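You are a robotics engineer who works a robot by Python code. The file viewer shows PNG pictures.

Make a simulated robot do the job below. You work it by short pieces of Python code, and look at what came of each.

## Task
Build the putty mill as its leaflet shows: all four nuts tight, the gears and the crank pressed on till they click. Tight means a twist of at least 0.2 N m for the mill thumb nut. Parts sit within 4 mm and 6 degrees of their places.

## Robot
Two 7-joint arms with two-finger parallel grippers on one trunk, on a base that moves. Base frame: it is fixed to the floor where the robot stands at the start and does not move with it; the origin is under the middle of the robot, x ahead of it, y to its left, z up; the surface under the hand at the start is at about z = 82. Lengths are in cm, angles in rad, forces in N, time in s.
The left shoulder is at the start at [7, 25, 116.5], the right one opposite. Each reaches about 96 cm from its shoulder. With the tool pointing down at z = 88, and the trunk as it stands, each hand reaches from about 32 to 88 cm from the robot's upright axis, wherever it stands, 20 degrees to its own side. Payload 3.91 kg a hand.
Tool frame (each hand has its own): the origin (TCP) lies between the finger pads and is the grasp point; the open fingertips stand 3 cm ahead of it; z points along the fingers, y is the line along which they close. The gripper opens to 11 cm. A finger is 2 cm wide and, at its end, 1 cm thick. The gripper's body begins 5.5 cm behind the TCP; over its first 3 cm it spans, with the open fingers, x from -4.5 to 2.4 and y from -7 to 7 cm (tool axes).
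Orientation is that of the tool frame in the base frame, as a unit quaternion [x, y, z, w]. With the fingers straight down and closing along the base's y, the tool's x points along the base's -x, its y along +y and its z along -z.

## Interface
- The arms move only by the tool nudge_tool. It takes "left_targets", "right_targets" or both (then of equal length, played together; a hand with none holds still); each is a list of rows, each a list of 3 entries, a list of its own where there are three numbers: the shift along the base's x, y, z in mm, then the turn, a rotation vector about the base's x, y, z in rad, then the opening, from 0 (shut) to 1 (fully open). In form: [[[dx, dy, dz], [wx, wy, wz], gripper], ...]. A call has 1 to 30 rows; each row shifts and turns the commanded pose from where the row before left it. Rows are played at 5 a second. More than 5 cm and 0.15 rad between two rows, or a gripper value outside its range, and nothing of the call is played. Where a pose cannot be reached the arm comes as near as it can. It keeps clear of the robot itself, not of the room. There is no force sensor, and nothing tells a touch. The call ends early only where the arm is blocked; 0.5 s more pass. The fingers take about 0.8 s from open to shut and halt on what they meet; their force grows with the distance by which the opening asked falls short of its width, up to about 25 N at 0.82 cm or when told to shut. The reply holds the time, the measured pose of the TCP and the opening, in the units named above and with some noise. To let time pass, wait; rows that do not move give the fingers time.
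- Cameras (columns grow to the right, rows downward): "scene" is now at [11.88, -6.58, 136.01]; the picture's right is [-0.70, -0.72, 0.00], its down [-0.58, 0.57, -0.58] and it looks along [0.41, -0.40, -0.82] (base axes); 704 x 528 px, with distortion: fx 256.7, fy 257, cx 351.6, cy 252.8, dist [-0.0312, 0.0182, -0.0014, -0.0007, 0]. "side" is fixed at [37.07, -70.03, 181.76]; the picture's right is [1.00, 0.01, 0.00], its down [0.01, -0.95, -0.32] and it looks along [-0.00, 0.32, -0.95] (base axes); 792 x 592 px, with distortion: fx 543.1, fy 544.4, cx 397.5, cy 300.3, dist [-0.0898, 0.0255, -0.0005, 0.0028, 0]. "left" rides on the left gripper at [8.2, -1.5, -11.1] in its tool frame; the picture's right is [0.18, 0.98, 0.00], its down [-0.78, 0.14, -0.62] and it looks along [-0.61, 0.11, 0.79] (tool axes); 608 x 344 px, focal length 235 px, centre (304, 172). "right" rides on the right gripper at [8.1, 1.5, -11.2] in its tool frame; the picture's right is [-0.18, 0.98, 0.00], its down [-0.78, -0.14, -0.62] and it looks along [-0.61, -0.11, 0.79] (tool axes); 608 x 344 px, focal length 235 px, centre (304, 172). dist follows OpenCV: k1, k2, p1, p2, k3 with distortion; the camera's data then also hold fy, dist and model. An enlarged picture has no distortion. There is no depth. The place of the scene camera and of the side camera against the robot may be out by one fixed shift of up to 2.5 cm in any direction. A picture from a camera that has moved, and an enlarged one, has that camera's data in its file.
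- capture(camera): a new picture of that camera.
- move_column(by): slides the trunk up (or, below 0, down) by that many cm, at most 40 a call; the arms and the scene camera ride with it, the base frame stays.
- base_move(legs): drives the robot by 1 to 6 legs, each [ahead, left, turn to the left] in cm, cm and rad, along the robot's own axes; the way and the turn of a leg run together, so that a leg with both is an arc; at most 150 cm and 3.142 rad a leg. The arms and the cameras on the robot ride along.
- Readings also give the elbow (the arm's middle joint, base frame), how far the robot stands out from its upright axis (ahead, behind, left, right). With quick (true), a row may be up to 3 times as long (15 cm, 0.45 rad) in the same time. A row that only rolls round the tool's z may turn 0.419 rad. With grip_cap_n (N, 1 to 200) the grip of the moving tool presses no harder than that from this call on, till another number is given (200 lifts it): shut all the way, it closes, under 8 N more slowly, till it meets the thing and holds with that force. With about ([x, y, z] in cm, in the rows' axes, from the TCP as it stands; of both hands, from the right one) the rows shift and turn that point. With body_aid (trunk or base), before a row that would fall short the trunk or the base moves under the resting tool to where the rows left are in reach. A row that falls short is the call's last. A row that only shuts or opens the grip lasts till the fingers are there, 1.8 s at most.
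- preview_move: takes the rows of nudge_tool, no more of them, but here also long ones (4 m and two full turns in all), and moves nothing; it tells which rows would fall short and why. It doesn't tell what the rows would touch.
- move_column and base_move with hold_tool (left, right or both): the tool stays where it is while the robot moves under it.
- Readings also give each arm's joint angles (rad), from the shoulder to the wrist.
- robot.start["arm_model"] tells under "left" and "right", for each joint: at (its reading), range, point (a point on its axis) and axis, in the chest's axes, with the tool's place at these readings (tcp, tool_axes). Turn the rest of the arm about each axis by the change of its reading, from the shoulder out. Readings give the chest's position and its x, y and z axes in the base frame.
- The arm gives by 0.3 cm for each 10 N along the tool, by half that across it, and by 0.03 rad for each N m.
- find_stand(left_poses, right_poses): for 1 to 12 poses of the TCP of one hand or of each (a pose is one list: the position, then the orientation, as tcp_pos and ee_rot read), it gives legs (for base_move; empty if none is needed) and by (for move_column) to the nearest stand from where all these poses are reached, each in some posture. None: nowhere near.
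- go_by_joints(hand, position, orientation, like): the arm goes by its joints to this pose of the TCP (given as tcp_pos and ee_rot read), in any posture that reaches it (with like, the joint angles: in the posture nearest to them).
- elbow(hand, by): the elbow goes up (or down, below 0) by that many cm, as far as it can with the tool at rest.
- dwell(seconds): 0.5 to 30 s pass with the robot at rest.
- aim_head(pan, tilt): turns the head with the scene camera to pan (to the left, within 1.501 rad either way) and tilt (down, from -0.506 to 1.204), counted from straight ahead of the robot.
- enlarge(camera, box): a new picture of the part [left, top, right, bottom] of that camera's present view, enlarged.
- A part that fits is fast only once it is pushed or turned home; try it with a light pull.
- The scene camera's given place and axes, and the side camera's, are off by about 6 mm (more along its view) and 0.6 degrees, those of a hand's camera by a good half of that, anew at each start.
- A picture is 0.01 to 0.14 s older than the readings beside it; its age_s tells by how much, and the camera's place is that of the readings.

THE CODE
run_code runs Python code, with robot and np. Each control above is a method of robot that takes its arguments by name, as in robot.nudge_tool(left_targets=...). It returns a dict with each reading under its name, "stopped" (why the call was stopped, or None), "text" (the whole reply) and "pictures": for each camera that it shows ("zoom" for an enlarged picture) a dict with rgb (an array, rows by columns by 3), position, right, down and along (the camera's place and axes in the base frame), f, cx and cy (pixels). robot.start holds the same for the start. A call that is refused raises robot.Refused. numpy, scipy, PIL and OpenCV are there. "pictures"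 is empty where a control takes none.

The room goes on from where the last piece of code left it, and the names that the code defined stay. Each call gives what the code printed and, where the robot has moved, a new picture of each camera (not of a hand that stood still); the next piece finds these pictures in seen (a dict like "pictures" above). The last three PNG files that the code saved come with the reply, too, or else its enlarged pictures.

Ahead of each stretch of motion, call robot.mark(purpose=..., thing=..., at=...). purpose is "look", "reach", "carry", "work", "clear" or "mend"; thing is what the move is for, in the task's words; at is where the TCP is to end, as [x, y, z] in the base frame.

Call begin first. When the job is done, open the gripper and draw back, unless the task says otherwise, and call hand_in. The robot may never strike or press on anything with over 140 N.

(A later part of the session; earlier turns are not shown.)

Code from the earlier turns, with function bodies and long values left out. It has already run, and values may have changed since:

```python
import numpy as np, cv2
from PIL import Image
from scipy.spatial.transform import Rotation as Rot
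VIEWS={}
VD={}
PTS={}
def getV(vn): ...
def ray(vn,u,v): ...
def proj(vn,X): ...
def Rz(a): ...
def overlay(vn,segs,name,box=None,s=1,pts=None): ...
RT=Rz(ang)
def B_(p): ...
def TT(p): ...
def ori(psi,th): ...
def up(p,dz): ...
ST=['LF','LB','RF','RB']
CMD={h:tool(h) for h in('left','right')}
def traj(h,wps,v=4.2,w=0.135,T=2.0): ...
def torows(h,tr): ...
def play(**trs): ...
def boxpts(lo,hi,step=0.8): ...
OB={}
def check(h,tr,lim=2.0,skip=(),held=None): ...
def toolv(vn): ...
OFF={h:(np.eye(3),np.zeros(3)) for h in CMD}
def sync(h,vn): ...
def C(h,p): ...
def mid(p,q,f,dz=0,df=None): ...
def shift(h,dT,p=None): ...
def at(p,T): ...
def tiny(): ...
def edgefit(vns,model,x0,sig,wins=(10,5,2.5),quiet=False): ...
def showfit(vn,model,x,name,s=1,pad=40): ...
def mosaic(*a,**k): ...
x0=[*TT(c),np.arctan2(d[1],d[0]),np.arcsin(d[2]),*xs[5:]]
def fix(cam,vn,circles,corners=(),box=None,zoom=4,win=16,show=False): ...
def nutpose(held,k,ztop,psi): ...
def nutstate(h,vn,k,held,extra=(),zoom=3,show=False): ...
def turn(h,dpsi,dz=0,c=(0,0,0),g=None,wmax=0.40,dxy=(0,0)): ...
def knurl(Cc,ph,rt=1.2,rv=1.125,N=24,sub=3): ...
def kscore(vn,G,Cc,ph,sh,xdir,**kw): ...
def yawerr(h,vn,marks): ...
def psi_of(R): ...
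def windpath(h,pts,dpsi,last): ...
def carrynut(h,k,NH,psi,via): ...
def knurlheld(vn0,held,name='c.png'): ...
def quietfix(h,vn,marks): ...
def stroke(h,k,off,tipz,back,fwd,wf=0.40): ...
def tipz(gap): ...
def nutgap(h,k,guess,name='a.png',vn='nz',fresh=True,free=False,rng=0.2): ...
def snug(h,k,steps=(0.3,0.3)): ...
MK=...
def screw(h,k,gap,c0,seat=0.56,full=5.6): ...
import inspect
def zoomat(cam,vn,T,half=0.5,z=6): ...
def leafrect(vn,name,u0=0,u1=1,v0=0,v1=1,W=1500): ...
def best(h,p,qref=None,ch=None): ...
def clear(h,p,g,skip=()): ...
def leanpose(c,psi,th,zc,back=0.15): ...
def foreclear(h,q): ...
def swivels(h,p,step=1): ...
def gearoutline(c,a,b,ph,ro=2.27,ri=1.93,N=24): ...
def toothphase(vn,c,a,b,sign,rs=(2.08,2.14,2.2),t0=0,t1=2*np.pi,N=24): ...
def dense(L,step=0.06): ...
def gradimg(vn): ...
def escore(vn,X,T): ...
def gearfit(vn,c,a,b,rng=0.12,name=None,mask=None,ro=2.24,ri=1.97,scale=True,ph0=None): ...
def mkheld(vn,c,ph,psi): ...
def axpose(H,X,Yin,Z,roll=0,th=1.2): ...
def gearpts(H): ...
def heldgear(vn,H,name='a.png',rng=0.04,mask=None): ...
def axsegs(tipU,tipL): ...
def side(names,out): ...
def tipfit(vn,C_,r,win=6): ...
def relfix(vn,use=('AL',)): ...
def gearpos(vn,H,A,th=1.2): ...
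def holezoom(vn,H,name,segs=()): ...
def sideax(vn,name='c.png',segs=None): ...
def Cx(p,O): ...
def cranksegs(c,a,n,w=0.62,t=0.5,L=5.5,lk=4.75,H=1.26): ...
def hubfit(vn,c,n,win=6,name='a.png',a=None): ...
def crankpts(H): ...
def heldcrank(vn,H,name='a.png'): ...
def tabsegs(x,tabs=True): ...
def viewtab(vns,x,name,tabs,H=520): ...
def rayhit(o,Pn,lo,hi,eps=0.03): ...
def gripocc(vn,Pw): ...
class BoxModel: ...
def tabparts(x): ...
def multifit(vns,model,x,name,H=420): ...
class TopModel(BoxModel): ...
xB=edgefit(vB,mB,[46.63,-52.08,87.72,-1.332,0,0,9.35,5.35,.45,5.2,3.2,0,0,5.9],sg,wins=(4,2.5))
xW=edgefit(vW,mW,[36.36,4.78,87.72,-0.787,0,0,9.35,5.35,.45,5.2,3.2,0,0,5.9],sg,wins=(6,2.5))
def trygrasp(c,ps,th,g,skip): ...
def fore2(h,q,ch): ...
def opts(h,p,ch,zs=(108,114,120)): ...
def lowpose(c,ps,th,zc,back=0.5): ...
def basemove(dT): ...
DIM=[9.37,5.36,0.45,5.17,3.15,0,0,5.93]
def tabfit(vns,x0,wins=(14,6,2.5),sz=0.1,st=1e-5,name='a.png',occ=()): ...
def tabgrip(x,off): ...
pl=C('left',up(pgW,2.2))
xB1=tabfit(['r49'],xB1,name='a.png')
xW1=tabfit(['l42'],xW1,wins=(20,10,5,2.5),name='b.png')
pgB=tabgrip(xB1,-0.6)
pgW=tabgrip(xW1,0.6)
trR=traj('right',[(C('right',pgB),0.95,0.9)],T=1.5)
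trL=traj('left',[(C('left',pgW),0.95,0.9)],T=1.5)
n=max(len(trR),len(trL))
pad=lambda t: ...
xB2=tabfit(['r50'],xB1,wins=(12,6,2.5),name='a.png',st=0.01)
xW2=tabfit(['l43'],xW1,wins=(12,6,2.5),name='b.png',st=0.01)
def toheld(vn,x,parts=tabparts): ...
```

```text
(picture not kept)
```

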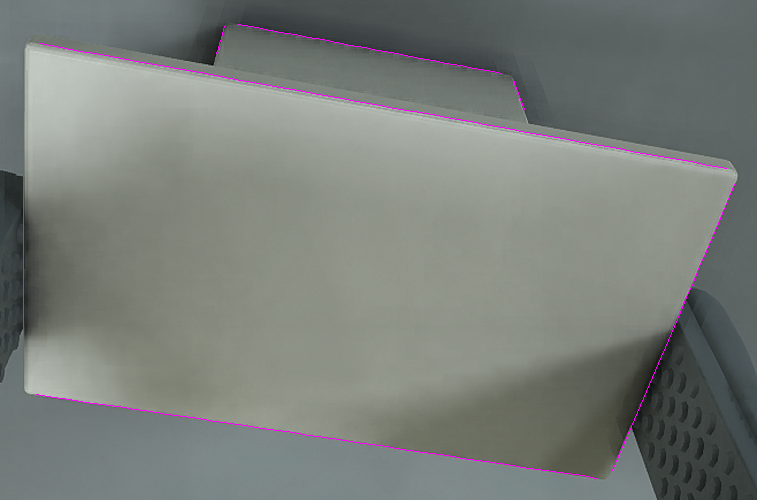

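```python
class BothModel(BoxModel):
    def __call__(s,x,o,vn):
        if vn not in s.vis:
            s.silonly=True; L=BoxModel.__call__(s,x,o,vn); al=np.array(getV(vn)[0]['along']); s.vis[vn]=[(*e[:6],e[6][(l-o)@al>4]) for e,l in zip(s.vis[vn],L) if ((l-o)@al>4).sum()>=3]
        return BoxModel.__call__(s,x,o,vn)
m=BothModel(tabparts); xx=edgefit(['r48','s0','s2','r0','r31'],m,[46.65,-52.07,87.73,-1.332,0,0,9.37,5.36,.5,5.17,3.15,0,0,5.9],[.2,.2,.1,.02,1e-5,1e-5,.1,.1,.1,.1,.1,1e-5,1e-5,.1],wins=(3,2)); print(np.round(xx,3))
DIMB=list(xx[6:])
def tabfit2(vns,x0,dim,M=BothModel,wins=(8,4,2.5),sz=0.1,st=0.01,name='a.png',occ=()):
    m=M(tabparts,occ=occ); x=edgefit(vns,m,list(x0[:6])+list(dim),[.3,.3,sz,.02,st,st]+[1e-5]*8,wins=wins)
    print(vns,np.round(x[:3],3),'yaw %.2f'%np.rad2deg(x[3]),'tilt',np.round(x[4:6]*1000,1))
    if name: multifit(vns,m,x,name,H=500)
    return x
xb=tabfit2(['r49'],xB1,DIMB,name='b.png'); toheld('r49',xb)
xB2=tabfit2(['r50'],xb,DIMB,wins=(12,6,2.5)); HB=toheld('r50',xB2)
```

```text
edges 338 inl 1.00 med 0.14
[ 46.628 -52.07   87.759  -1.331   0.      0.      9.36    5.376   0.343   5.17    3.164  -0.     -0.      5.907]
edges 156 inl 0.99 med 0.22
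['r49'] [ 46.696 -52.061  87.709] yaw -76.16 tilt [ 0.1 -2. ]
r49 held c [-0.537 -0.057  4.302] up in tool mrad [-1.9 -2.2] long axis [ 0.002 -1.     0.002]
edges 137 inl 0.99 med 0.21
['r50'] [ 46.799 -52.118  87.716] yaw -76.09 tilt [ 1.  -2.2]
r50 held c [-0.57  -0.025  1.978] up in tool mrad [4.9 2.9] long axis [ 0.002 -1.    -0.003]
at 413 s; pictures: b.png, a.png
```

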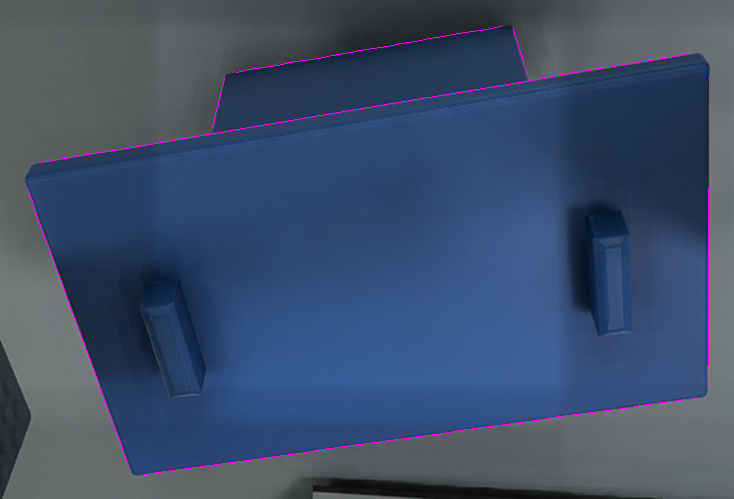

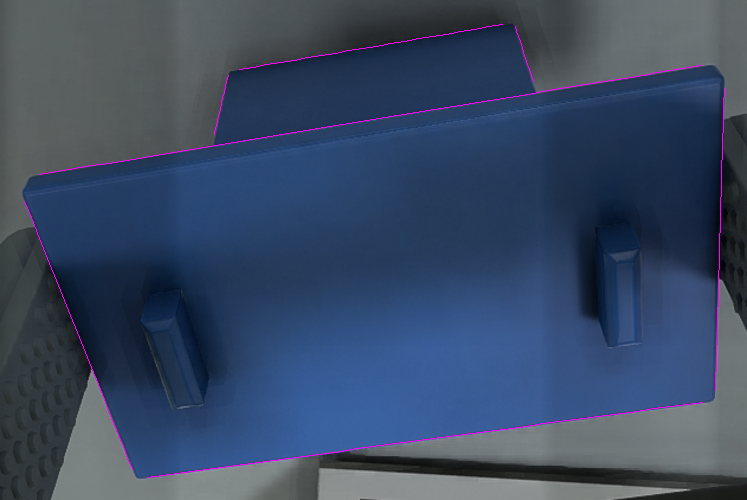

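```python
h='right'; OB.pop('BT',None)
def tabpts(H): return np.vstack([boxpts((-4.7,-2.7,-.4),(4.7,2.7,0),0.4),boxpts((-2.6,-1.6,-5.92),(2.6,1.6,-.4),0.4)])@H['F'].T+H['c']
def putpose(H,T,yaw):
    Rp=RT@Rz(np.deg2rad(yaw)); R=Rp@H['F'].T; return R,B_(T)-R@H['c']
pf=(TT(PTS['PF1'])+TT(PTS['PF2']))/2; pb_=(TT(PTS['PB1'])+TT(PTS['PB2']))/2; print(pf,pb_)
ZT=83.19+5.92
p0=CMD[h]; pa=C(h,putpose(HB,[pf[0]-1.2,pf[1],ZT+1.92+0.9],-90)); a=TT(pa[1]); print(np.round(a,2))
W=[(shift(h,[-0.3,0,2.2]),0,1.6),(at(mid(p0,pa,0.3),[42,-51.5,a[2]+0.3]),0),(at(mid(p0,pa,0.8),[34.5,-48,a[2]+0.5]),0),(at(pa,[32.9,-40,a[2]+0.4]),0),(at(pa,[32.9,a[1]-0.2,a[2]+0.2]),0,3),(at(pa,[33.3,a[1],a[2]+0.1]),0,0.8),(pa,0,1.2)]
tr=traj(h,W); check(h,tr,lim=2.0,held=tabpts(HB)); r=robot.preview_move(right_targets=torows(h,tr)); print(r['text'])
print([np.round(TT(t),1).tolist() for _,t,_ in tr])
```

```text
[ 37.036 -28.728  85.112] [ 48.038 -28.685  85.113]
[ 35.53 -28.36  93.25]
right 15 rows; near: {('held', 'table'): (-0.3, 0), ('held', 'PF2'): (0.16, 14), ('held', 'PF1'): (0.16, 14), ('held', 'Y2'): (0.81, 13), ('held', 'Y1'): (0.19, 14), ('held', 'R1'): (0.24, 13), ('held', 'R2'): (0.83, 14), ('held', 'LF'): (1.24, 14), ('held', 'RF'): (1.79, 14), ('held', 'rolG'): (1.75, 14)} | joint margin 0.12 (4, 5) end q [ 0.99  0.41 -1.39  2.14  1.09 -1.78  1.72]
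every row is in reach
[[46.4, -51.9, 89.5], [45.9, -51.8, 90.6], [43.9, -51.6, 92.3], [40.5, -50.6, 93.4], [36.9, -48.9, 93.7], [34.5, -46.2, 93.7], [33.4, -42.5, 93.7], [33.0, -39.0, 93.6], [32.9, -35.9, 93.6], [32.9, -33.0, 93.5], [33.0, -30.3, 93.5], [33.4, -28.7, 93.4], [34.4, -28.4, 93.3], [35.2, -28.4, 93.3], [35.5, -28.4, 93.2]]
at 413 s; pictures: scene, side
```

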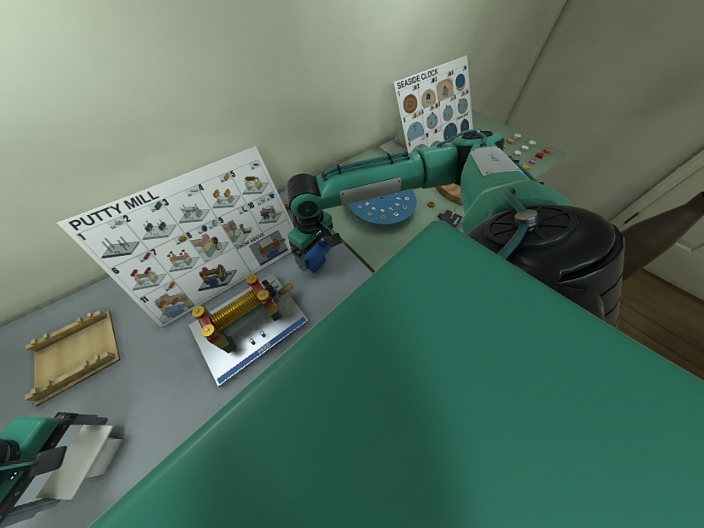

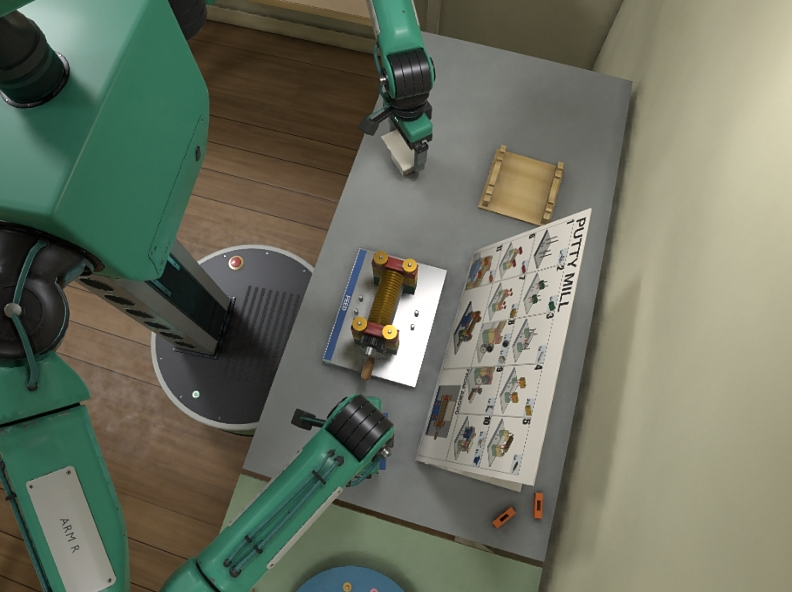

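```python
pa=C(h,putpose(HB,[pf[0]-1.7,pf[1],ZT+1.92+0.9],-90)); a=TT(pa[1])
W=[(shift(h,[-0.3,0,2.2]),0,1.6),(at(mid(p0,pa,0.3),[42,-51.5,a[2]+0.3]),0),(at(mid(p0,pa,0.8),[35,-47.5,a[2]+0.5]),0),(at(pa,[33.4,-40,a[2]+0.4]),0),(at(pa,[33.6,a[1]-2,a[2]+0.2]),0,3.2),(pa,0,1.5)]
tr=traj(h,W); check(h,[(R_,t_-OFF[h][1],g) for R_,t_,g in tr],lim=2.0,held=tabpts(HB))
robot.mark(purpose='carry',thing='blue feed table',at=[float(x) for x in putpose(HB,[pf[0],pf[1],ZT],-90)[1]])
play(right=tr)
def heldx(vn,H):
    R,t=toolv(vn); Rp=RT.T@R@H['F']; yaw=np.arctan2(Rp[1,0],Rp[0,0]); rv=Rot.from_matrix(Rp@Rz(-yaw)).as_rotvec(); return np.r_[TT(R@H['c']+t),yaw,rv[:2]]
def tabstate(h,vn,H,dim,pegs,M=BothModel,marks=None,name='a.png',occ=()):
    fix(h,vn,marks or MK+ST,['Sb','Sd'],box=[0,0,608,240],zoom=4,win=16); x=tabfit2([vn],heldx(vn,H),dim,M,wins=(4,2.5),sz=0.05,st=0.004,name=name,occ=occ); H2=toheld(vn,x)
    Rp,tp,_=tabparts(x); b=TT(tp-Rp[:,2]*5.92); e=b-pegs; print('post bottom - pegs top mm',np.round(e*10,2),'yaw err deg %.2f'%((np.rad2deg(x[3])+180)%180-90),'true-cmd',np.round(TT(toolv(vn)[1]-CMD[h][1])*10,2)); return H2,e,x
H2,e,x=tabstate(h,'r51',HB,DIMB,pf)
V=VIEWS['r51']; Image.fromarray(V['rgb']).resize((V['rgb'].shape[1]*3//4,V['rgb'].shape[0]*3//4),Image.LANCZOS).save('b.png')
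```

```text
right 13 rows; near: {('held', 'table'): (0.37, 0), ('held', 'Y2'): (0.65, 12), ('held', 'PF2'): (0.82, 12), ('held', 'R2'): (0.71, 12), ('held', 'PF1'): (0.82, 12), ('held', 'Y1'): (0.72, 12), ('held', 'R1'): (0.7, 12), ('held', 'nLF'): (1.86, 12), ('held', 'nRF'): (1.88, 12)} | joint margin 0.11 (4, 5) end q [ 1.    0.42 -1.4   2.17  1.1  -1.79  1.74]
t 416.3 right tcpT [ 34.75 -28.8   93.88] err mm [-2.84 -4.42  6.34] mrad [0.1 0.6 3.6] w 9.33 q [ 1.05  0.42 -1.45  2.17  1.13 -1.74  1.77] chest z 125.59
r51 no marks
r51 no marks
    []
edges 134 inl 0.97 med 0.20
['r51'] [ 35.372 -28.595  91.792] yaw -90.23 tilt [0.4 4. ]
r51 held c [-0.56  -0.029  1.956] up in tool mrad [4.8 3.3] long axis [ 0.002 -1.    -0.003]
post bottom - pegs top mm [-16.88   1.36   7.6 ] yaw err deg -0.23 true-cmd [-2.02 -2.16  5.08]
at 416 s; pictures: scene, right, side, t.png, a.png, b.png
```

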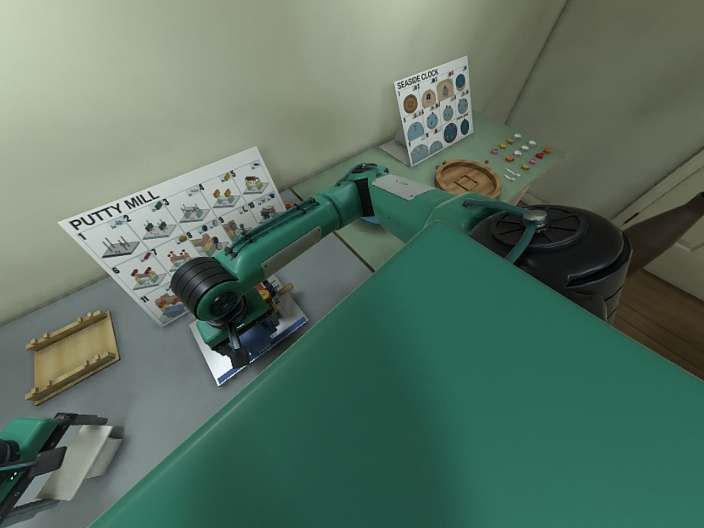

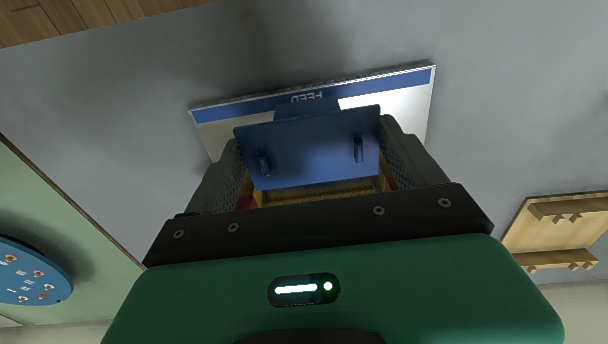

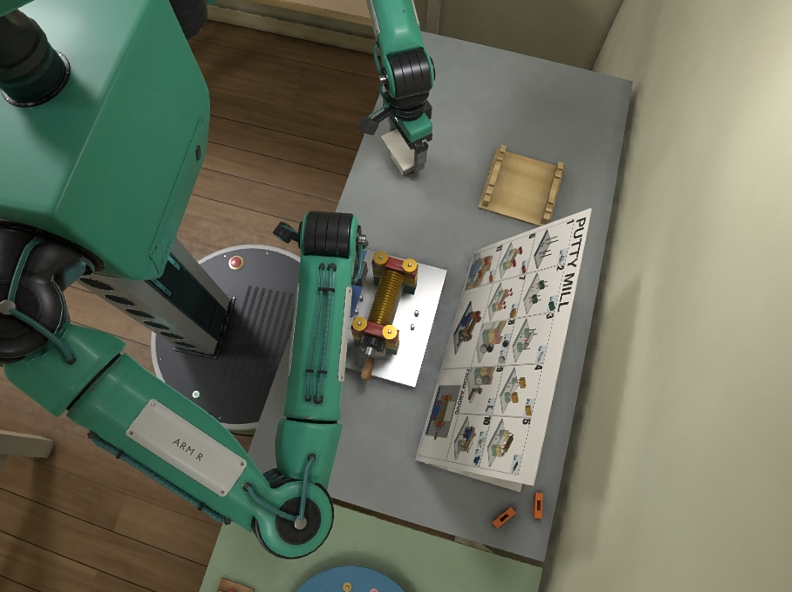

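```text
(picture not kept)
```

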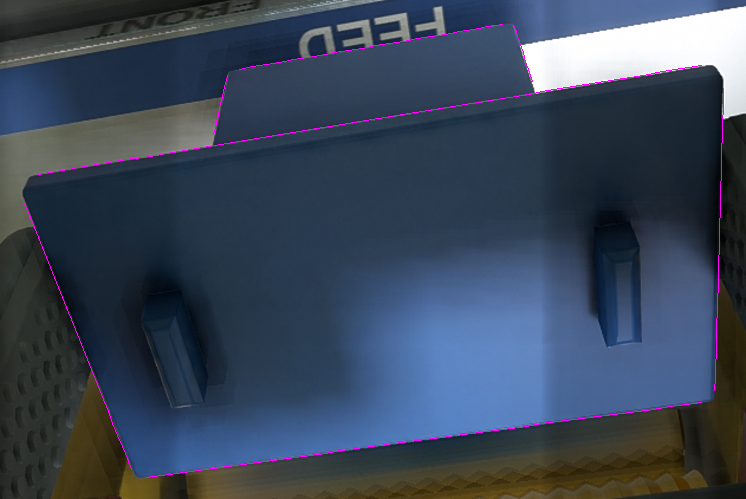

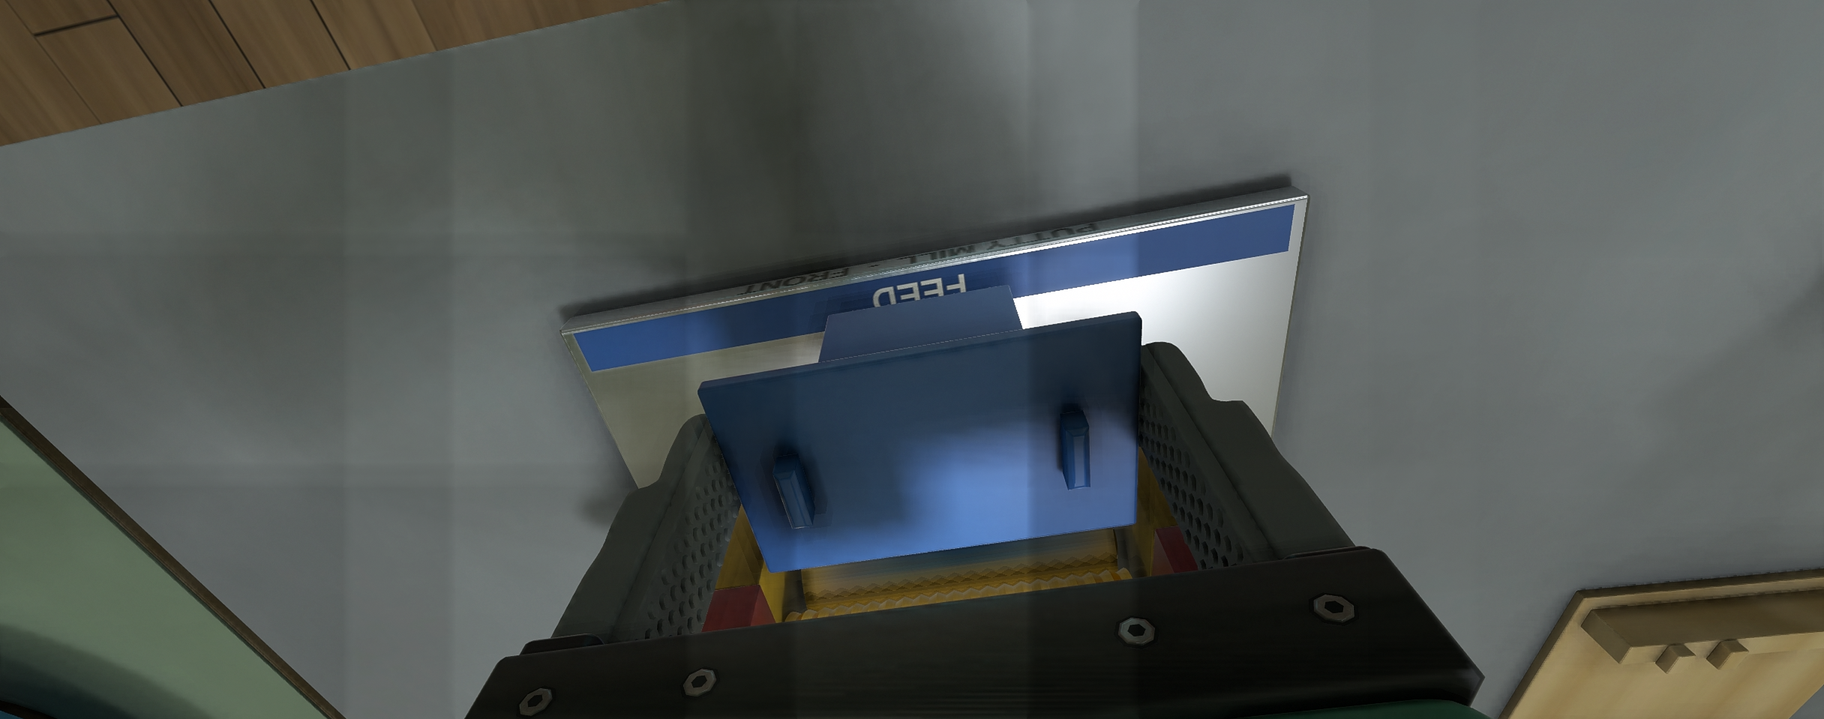

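```python
def stripe(x,o=None,vn=None):
    X0,X1,Y0,Y1,yaw=x; c=np.array([34.45,-28.7,0]); f=lambda X,Y:B_((np.c_[X,Y,np.full(len(X),83.2)]-c)@Rz(yaw).T+c) if False else ((np.c_[X,Y,np.full(len(X),83.2)]-c)@Rz(yaw).T+c)@RT.T
    L=[]
    for ya,yb in((Y0+0.2,-33.5),(-24.0,Y1-0.2)):
        ys=np.linspace(ya,yb,22); L+=[f(np.full(22,X0),ys),f(np.full(22,X1),ys)]
    xs_=np.linspace(X0+.15,X1-.15,8); return L+[f(xs_,np.full(8,Y0)),f(xs_,np.full(8,Y1))]
vs=['s8','s9','s0','s2','r27','r15','r16']; vs=[v for v in vs if v in VIEWS]
for v in vs:
    xx=edgefit([v],stripe,[33.75,35.14,-40.21,-17.24,0.0],[.1,.1,.1,.1,.005],wins=(4,2),quiet=True); print(v,np.round(xx,3))
xS=edgefit(['s8','s0','s2','r27'],stripe,[33.75,35.14,-40.21,-17.24,0.0],[.1,.1,.1,.1,.005],wins=(4,2)); print(np.round(xS,4))
def edgepnp(vn,lines,wins=(14,6,2.5),sp=0.15,sr=0.004):
    def m(x,o,v): VD[v]=np.array(x); return lines
    x=edgefit([vn],m,np.zeros(6),[sp]*3+[sr]*3,wins=wins); VD[vn]=x; print(vn,'VD',np.round(x[:3]*10,2),np.round(x[3:]*1000,1)); return x
edgepnp('r51',stripe(xS)); showfit('r51',lambda x,o,v:stripe(xS),None,'b.png',s=1.5)
def restate(h,vn,H,pegs):
    x=heldx(vn,H); Rp,tp,_=tabparts(list(x)+DIM); b=TT(tp-Rp[:,2]*5.92); e=b-pegs; print('top',np.round(x[:3],3),'post bottom - pegs top mm',np.round(e*10,2),'yaw err deg %.2f'%((np.rad2deg(x[3])+180)%180-90),'tilt',np.round(x[4:]*1000,1),'true-cmd',np.round(TT(toolv(vn)[1]-CMD[h][1])*10,2)); return e,x
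e,x=restate(h,'r51',H2,pf)
fix('side','s19',ST+['PB1','PB2'],[],box=[320,230,480,420],zoom=6,win=4)
m=TopModel(tabparts); L=m(list(x)+DIMB,ray('s19',0,0)[0],'s19'); U=proj('s19',np.vstack(L)); overlay('s19',[(l,'magenta') for l in L],'a.png',box=(*(U.min(0)-30),*(U.max(0)+60)),s=2)
```

```text
s8 [ 33.714  35.138 -40.202 -17.239   0.002]
s9 [ 33.695  35.12  -40.217 -17.231   0.002]
s0 [ 33.635  35.157 -40.235 -17.24    0.004]
s2 [ 33.75  35.14 -40.21 -17.24   0.  ]
r27 [ 33.744  35.133 -40.091 -17.255  -0.   ]
r15 [ 33.705  35.135 -40.184 -17.24    0.001]
r16 [ 33.717  35.129 -40.299 -17.24    0.002]
edges 263 inl 0.92 med 0.26
[ 33.72   35.137 -40.201 -17.247   0.002]
edges 104 inl 1.00 med 0.10
r51 VD [-11.84  -0.02  -3.23] [ -4.5 -44.9   4.2]
top [ 34.816 -28.771  91.857] post bottom - pegs top mm [-19.8    0.03   8.3 ] yaw err deg 0.02 tilt [  7.8 -40.5] true-cmd [-8.45 -4.09  5.46]
s19 pnp 12 pts, median err 0.21 [] [ 0.2 -0.2  0. ] [0.2 0.2 0.1]
    ['L04', 'L08', 'L12', 'L13', 'L16', 'L17', 'LF', 'LB', 'RF', 'RB', 'PB1', 'PB2']
at 416 s; pictures: b.png, t.png, a.png
```

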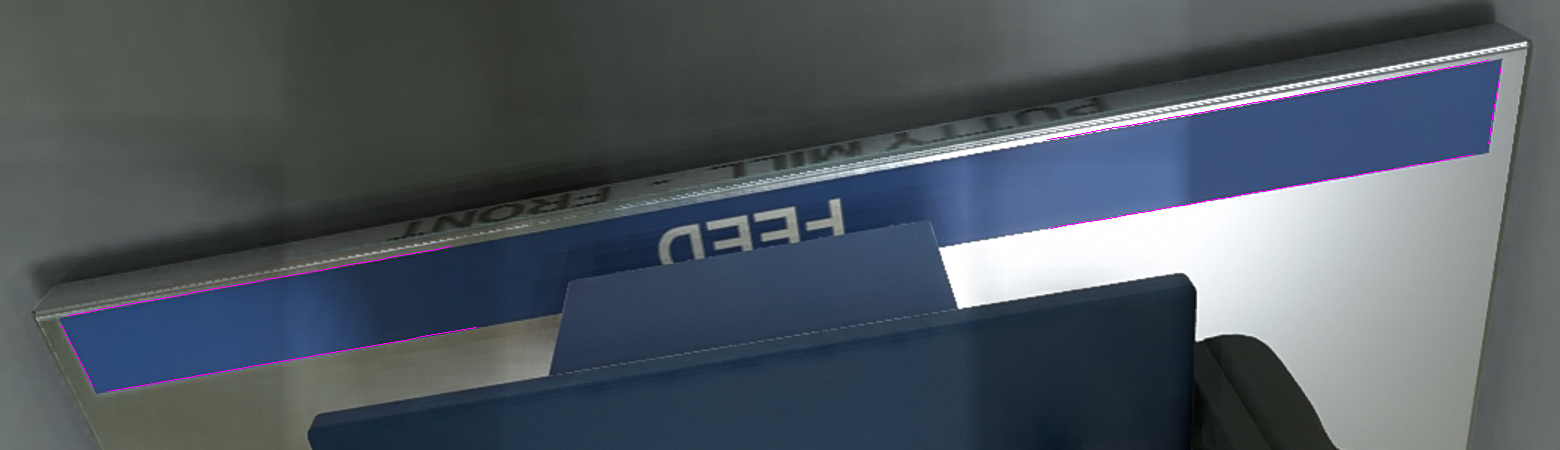

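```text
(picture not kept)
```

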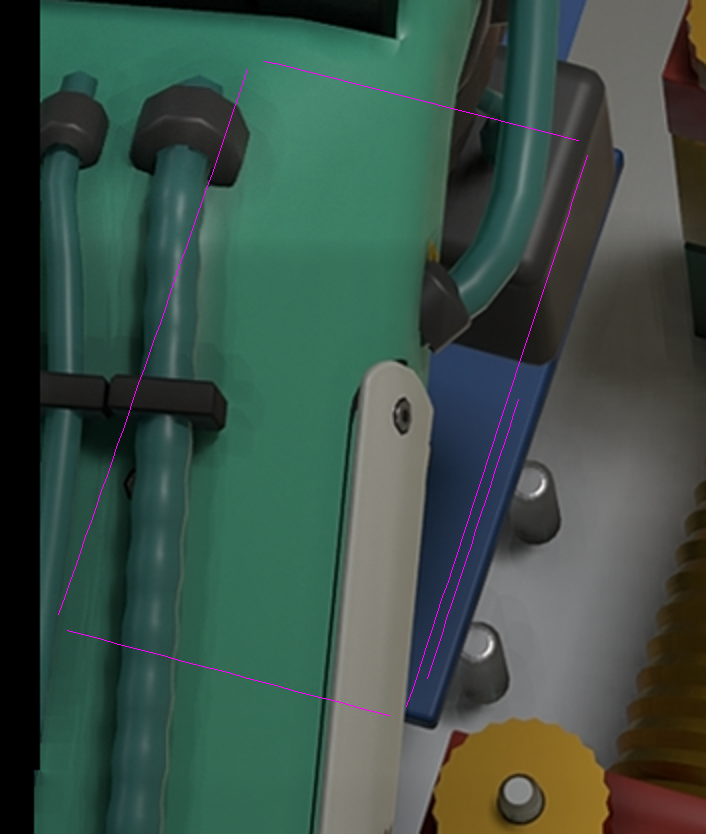

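```python
src=inspect.getsource(edgefit).replace('def edgefit(','def edgefit2(').replace("def f(x): return np.concatenate([((np.vstack([proj(vn,l) for l in model(x,o,vn)])-E)*N).sum(1)[ok] for vn,o,E,N,ok in M]+[(x-x0)/sig])",
 "fs=max(0.6,w/4)\n        def f0(x): return np.concatenate([((np.vstack([proj(vn,l) for l in model(x,o,vn)])-E)*N).sum(1)[ok] for vn,o,E,N,ok in M]+[(x-x0)/sig])\n        def f(x):\n            r=f0(x); n=len(x); d=r[:-n]; return np.r_[0.6*fs*np.sign(d)*np.sqrt(np.log1p((d/fs)**2)),r[-n:]]").replace("loss='cauchy',f_scale=max(0.6,w/4),","").replace("e=f(x)[:-len(x)]","e=f0(x)[:-len(x)]")
exec(src)
def edgepnp(vn,lines,wins=(14,6,2.5),sp=0.15,sr=0.0025):
    def m(x,o,v): VD[v]=np.array(x); return lines
    x=edgefit2([vn],m,np.zeros(6),[sp]*3+[sr]*3,wins=wins); VD[vn]=x; print(vn,'VD',np.round(x[:3]*10,2),np.round(x[3:]*1000,1)); return x
edgepnp('r51',stripe(xS)); e,x=restate(h,'r51',H2,pf)
m=BothModel(tabparts); L=m(list(x)+DIMB,ray('s19',0,0)[0],'s19')+TopModel(tabparts)(list(x)+DIMB,ray('s19',0,0)[0],'s19'); U=proj('s19',np.vstack(L)); c0=proj('s19',B_([38,-30.5,91.8])); overlay('s19',[(l,'magenta') for l in L],'a.png',box=(c0[0]-80,c0[1]-240,c0[0]+120,c0[1]+120),s=2.6)
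```

```text
edges 104 inl 0.99 med 0.47
r51 VD [-1.6  -0.16  0.45] [-0.6  0.4  0.7]
top [ 35.22  -28.655  91.837] post bottom - pegs top mm [-18.41   0.72   8.05] yaw err deg -0.19 tilt [-0.2  4.2] true-cmd [-3.54 -2.75  5.53]
at 416 s; pictures: a.png
```

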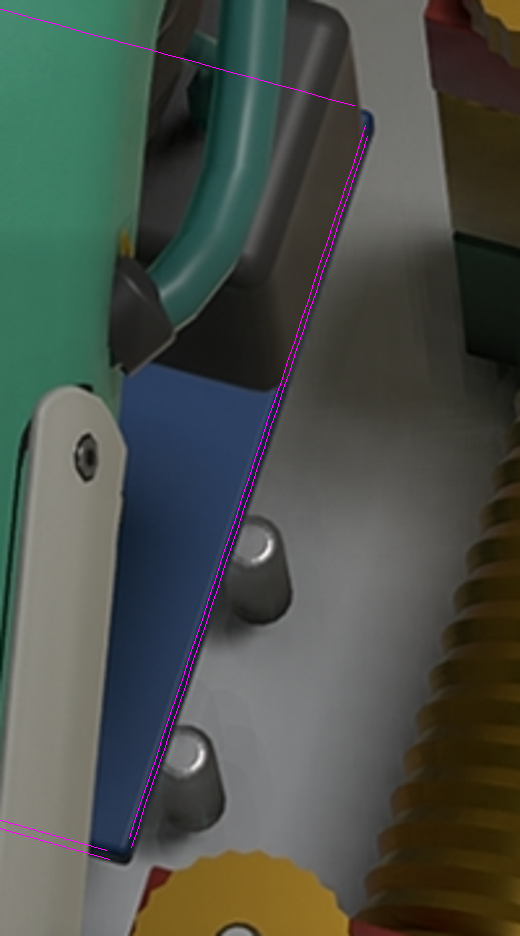

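```python
HB=H2; sync(h,'r51')
p1=C(h,putpose(HB,[pf[0]-0.03,pf[1]+0.01,ZT+1.92+0.3],-90)); 
play(right=traj(h,[(shift(h,[-0.4,0,0.25],p1),0,0.9),(p1,0,0.4)],T=1.5))
def bluestate(vn,H,svn):
    mosaic('right',[120,0,500,230],4,vn); edgepnp(vn,stripe(xS)); x=tabfit2([vn],heldx(vn,H),DIMB,wins=(4,2.5),sz=0.05,st=0.004,name='b.png'); H2=toheld(vn,x); e,x=restate('right',vn,H2,pf)
    fix('side',svn,ST+['PB1','PB2'],[],box=[320,230,480,420],zoom=6,win=4)
    L=BothModel(tabparts)(list(x)+DIMB,ray(svn,0,0)[0],svn); c0=proj(svn,B_([39,-30.5,x[2]])); overlay(svn,[(l,'magenta') for l in L],'a.png',box=(c0[0]-100,c0[1]-240,c0[0]+120,c0[1]+120),s=2.6)
    return H2,e,x
H2,e,x=bluestate('r52',HB,'s20')
```

```text
offset cmd-true mm [ 3.54  2.75 -5.53] mrad [-0.1 -1.1 -1.3]
t 417.6 right tcpT [ 36.42 -28.77  93.34] err mm [-3.9  -3.53  6.04] mrad [-5.1 -3.9  0.4] w 9.33 q [ 1.06  0.43 -1.45  2.13  1.12 -1.73  1.73] chest z 125.58
edges 104 inl 1.00 med 0.51
r52 VD [-1.14  0.12 -0.9 ] [-0.1  0.3  0.6]
edges 135 inl 0.97 med 0.21
['r52'] [ 36.929 -28.695  91.368] yaw -90.09 tilt [-5.8 -5.4]
r52 held c [-0.565 -0.029  1.966] up in tool mrad [5.5 1.6] long axis [ 0.001 -1.    -0.002]
top [ 36.929 -28.695  91.368] post bottom - pegs top mm [-0.76 -0.02  3.37] yaw err deg -0.09 tilt [-5.8 -5.4] true-cmd [-4.44 -2.36  5.98]
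s20 pnp 12 pts, median err 0.20 [] [ 0.2 -0.2  0. ] [0.2 0.2 0.1]
    ['L04', 'L08', 'L12', 'L13', 'L16', 'L17', 'LF', 'LB', 'RF', 'RB', 'PB1', 'PB2']
at 418 s; pictures: scene, right, side, b.png, t.png, a.png
```

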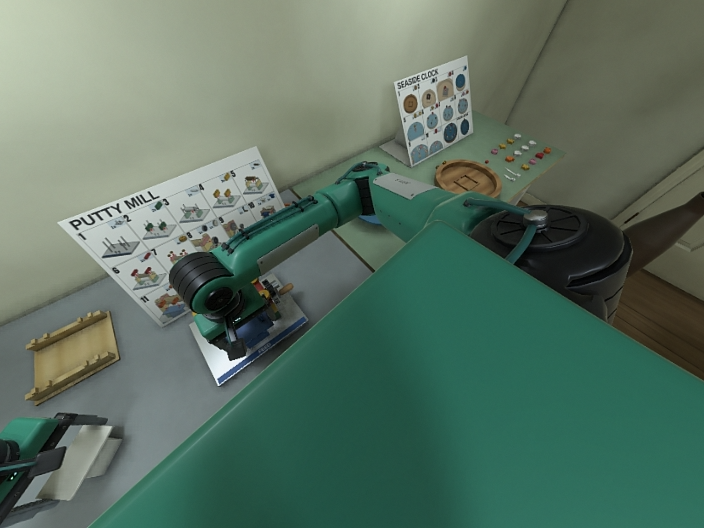

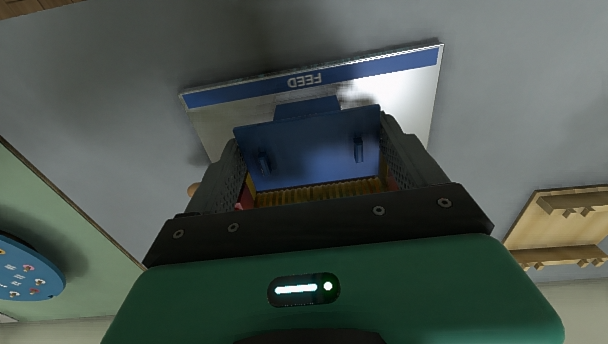

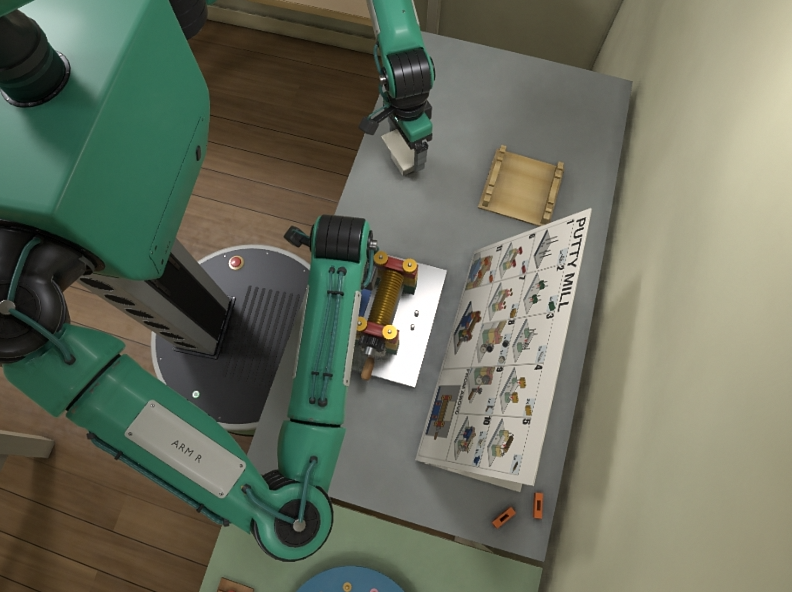

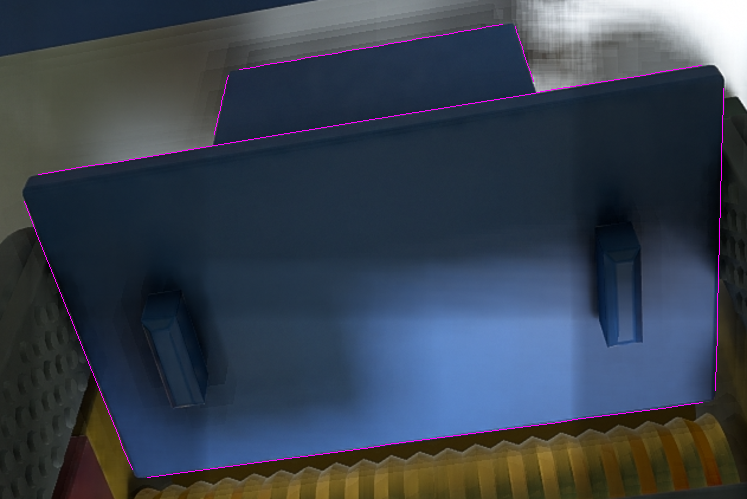

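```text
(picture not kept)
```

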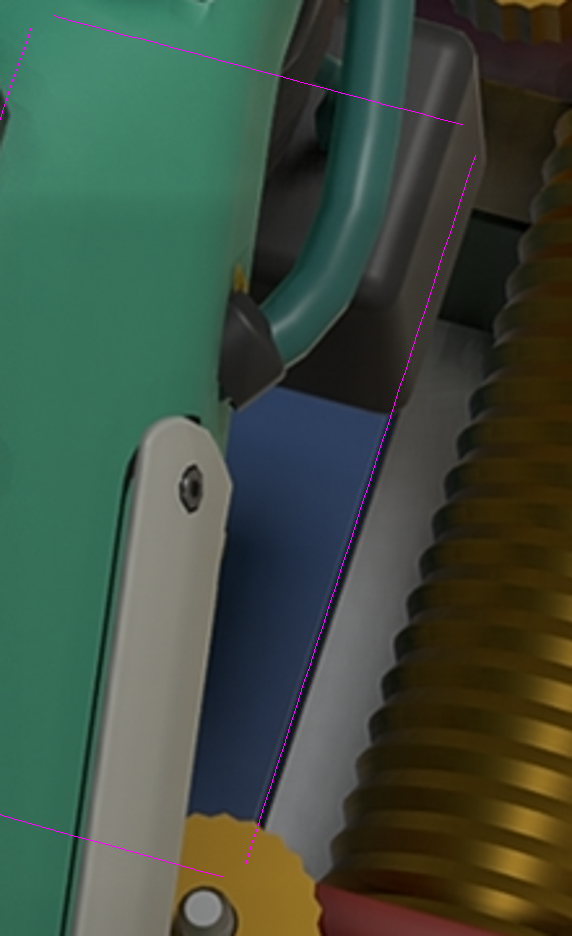

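```python
HB=H2; cor=np.array([0.055,0,0])
play(right=traj(h,[(shift(h,cor+[0,0,-0.15]),0,0.2),(shift(h,cor+[0,0,-1.0]),0,0.3)],T=1.5))
H2,e,x=bluestate('r53',HB,'s21')
```

```text
t 418.8 right tcpT [ 36.46 -28.84  92.33] err mm [-4.08 -4.15  5.94] mrad [-1.4 -1.4  0.1] w 9.33 q [ 1.04  0.43 -1.46  2.12  1.1  -1.71  1.72] chest z 125.58
edges 104 inl 0.98 med 0.40
r53 VD [-0.53  0.42 -0.53] [-0.1 -0.1  1.5]
edges 136 inl 0.98 med 0.23
['r53'] [ 37.018 -28.752  90.372] yaw -90.09 tilt [-1.1 -3.7]
r53 held c [-0.567 -0.027  1.972] up in tool mrad [5.2 1.3] long axis [ 0.001 -1.    -0.001]
top [ 37.018 -28.752  90.372] post bottom - pegs top mm [ 0.03 -0.31 -6.6 ] yaw err deg -0.09 tilt [-1.1 -3.7] true-cmd [-4.1  -3.03  6.08]
s21 pnp 12 pts, median err 0.21 [] [ 0.2 -0.2  0. ] [0.2 0.2 0.1]
    ['L04', 'L08', 'L12', 'L13', 'L16', 'L17', 'LF', 'LB', 'RF', 'RB', 'PB1', 'PB2']
at 419 s; pictures: scene, right, side, b.png, t.png, a.png
```

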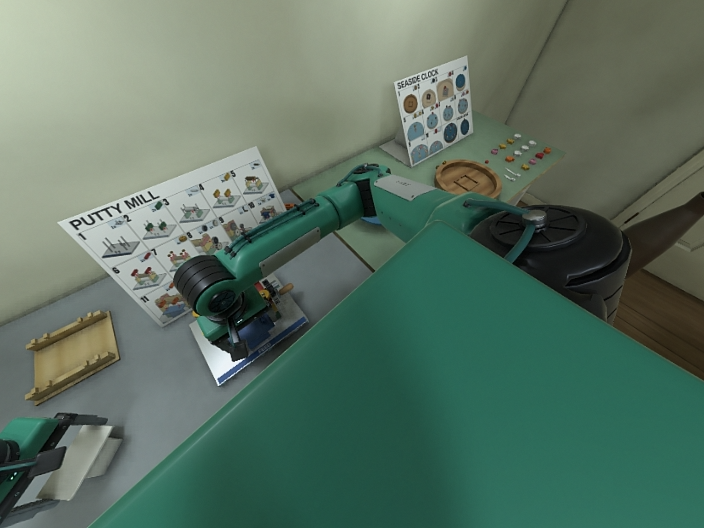

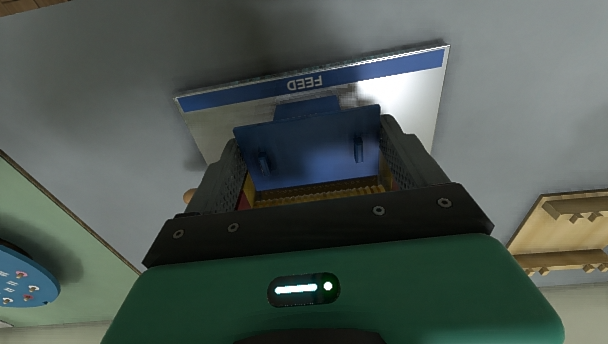

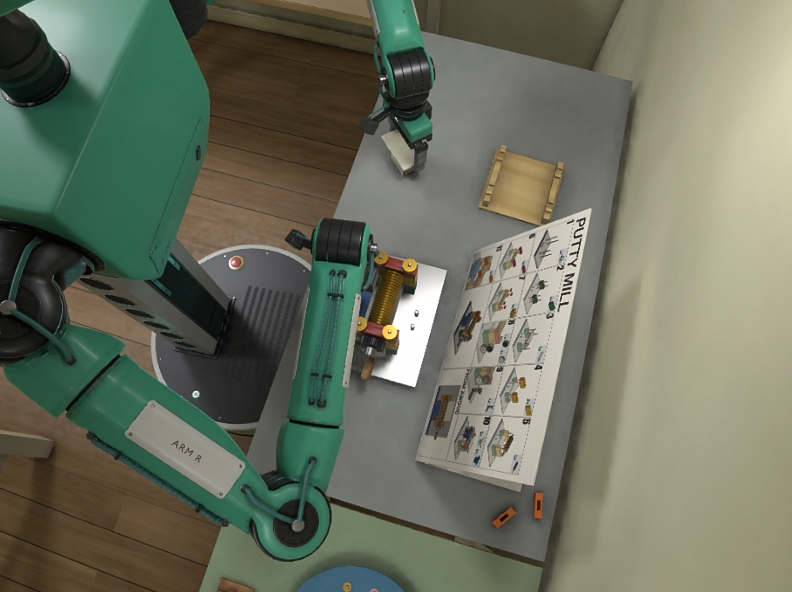

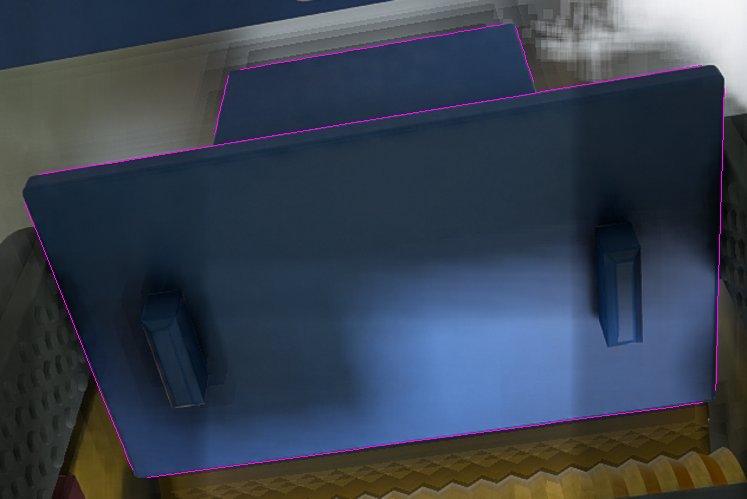

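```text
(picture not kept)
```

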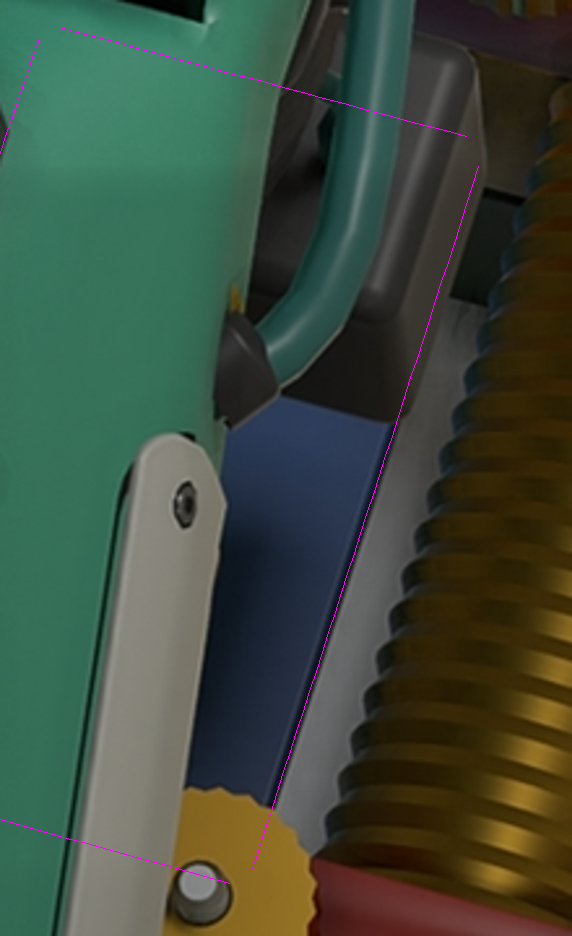

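```python
HB=H2
play(right=traj(h,[(shift(h,[0,0.015,-0.9]),0,0.45),(shift(h,[0,0.015,-1.48]),0,0.25)],T=1.5))
H2,e,x=bluestate('r54',HB,'s22')
```

```text
t 420.3 right tcpT [ 36.62 -28.82  91.17] err mm [-2.46 -4.18  9.14] mrad [-1.4 -1.4  0.1] w 9.33 q [ 1.03  0.44 -1.48  2.1   1.08 -1.69  1.7 ] chest z 125.62
edges 104 inl 0.99 med 0.46
r54 VD [-1.05  0.17 -0.3 ] [-0.  -0.   0.2]
edges 136 inl 0.93 med 0.26
['r54'] [ 37.026 -28.726  89.142] yaw -90.11 tilt [-1.7 -4.6]
r54 held c [-0.558 -0.017  1.958] up in tool mrad [5.5 3.4] long axis [ 0.001 -1.    -0.003]
top [ 37.026 -28.726  89.142] post bottom - pegs top mm [  0.17  -0.08 -18.9 ] yaw err deg -0.11 tilt [-1.7 -4.6] true-cmd [-3.94 -3.05  8.44]
s22 pnp 11 pts, median err 0.17 [] [ 0.2 -0.2 -0.1] [ 0.2  0.2 -0.1]
    ['L04', 'L08', 'L12', 'L13', 'L16', 'L17', 'LB', 'RF', 'RB', 'PB1', 'PB2']
at 420 s; pictures: scene, right, side, b.png, t.png, a.png
```

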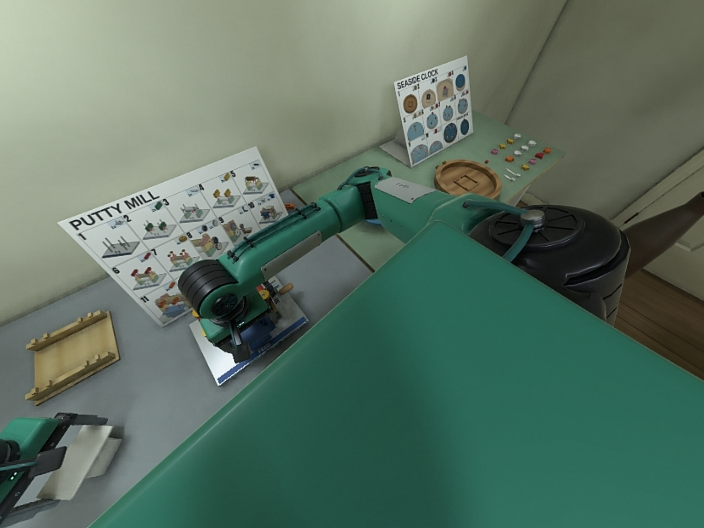

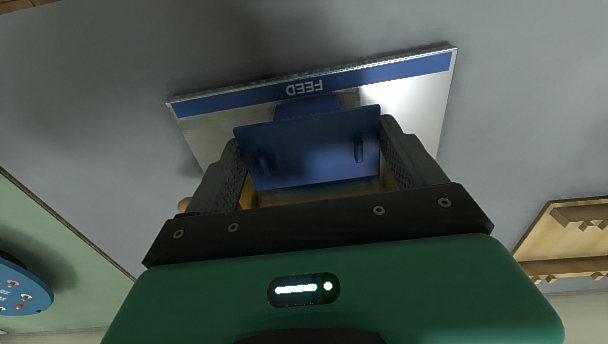

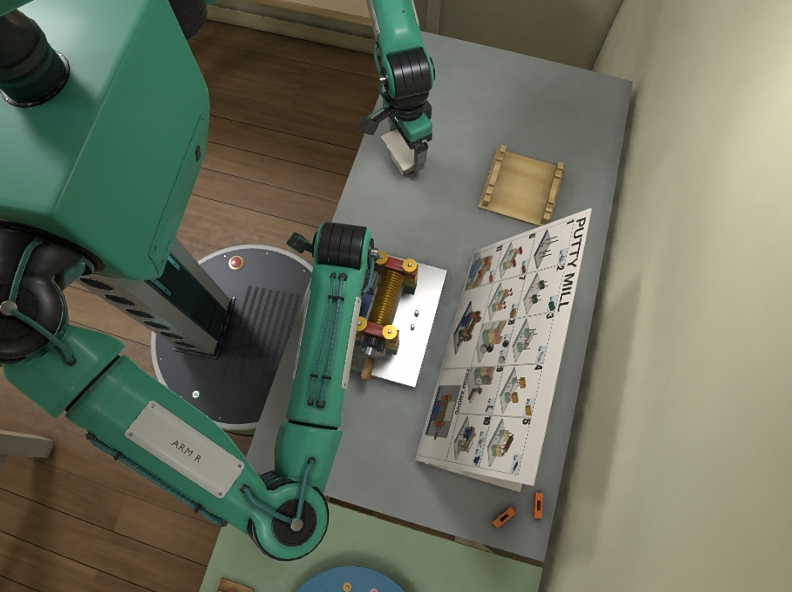

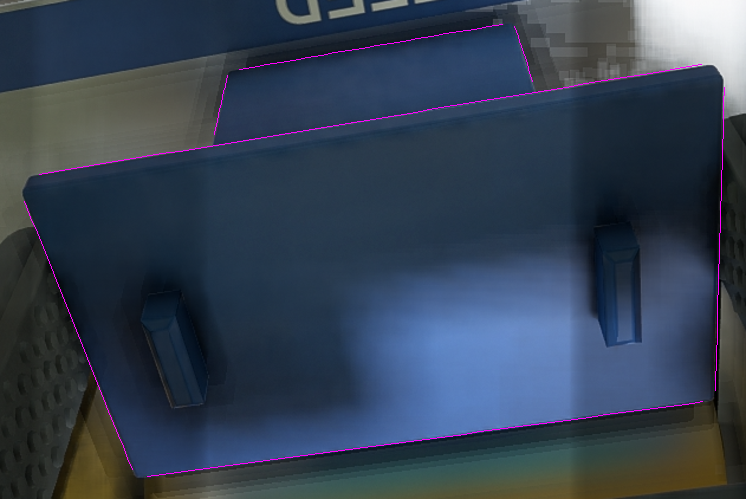

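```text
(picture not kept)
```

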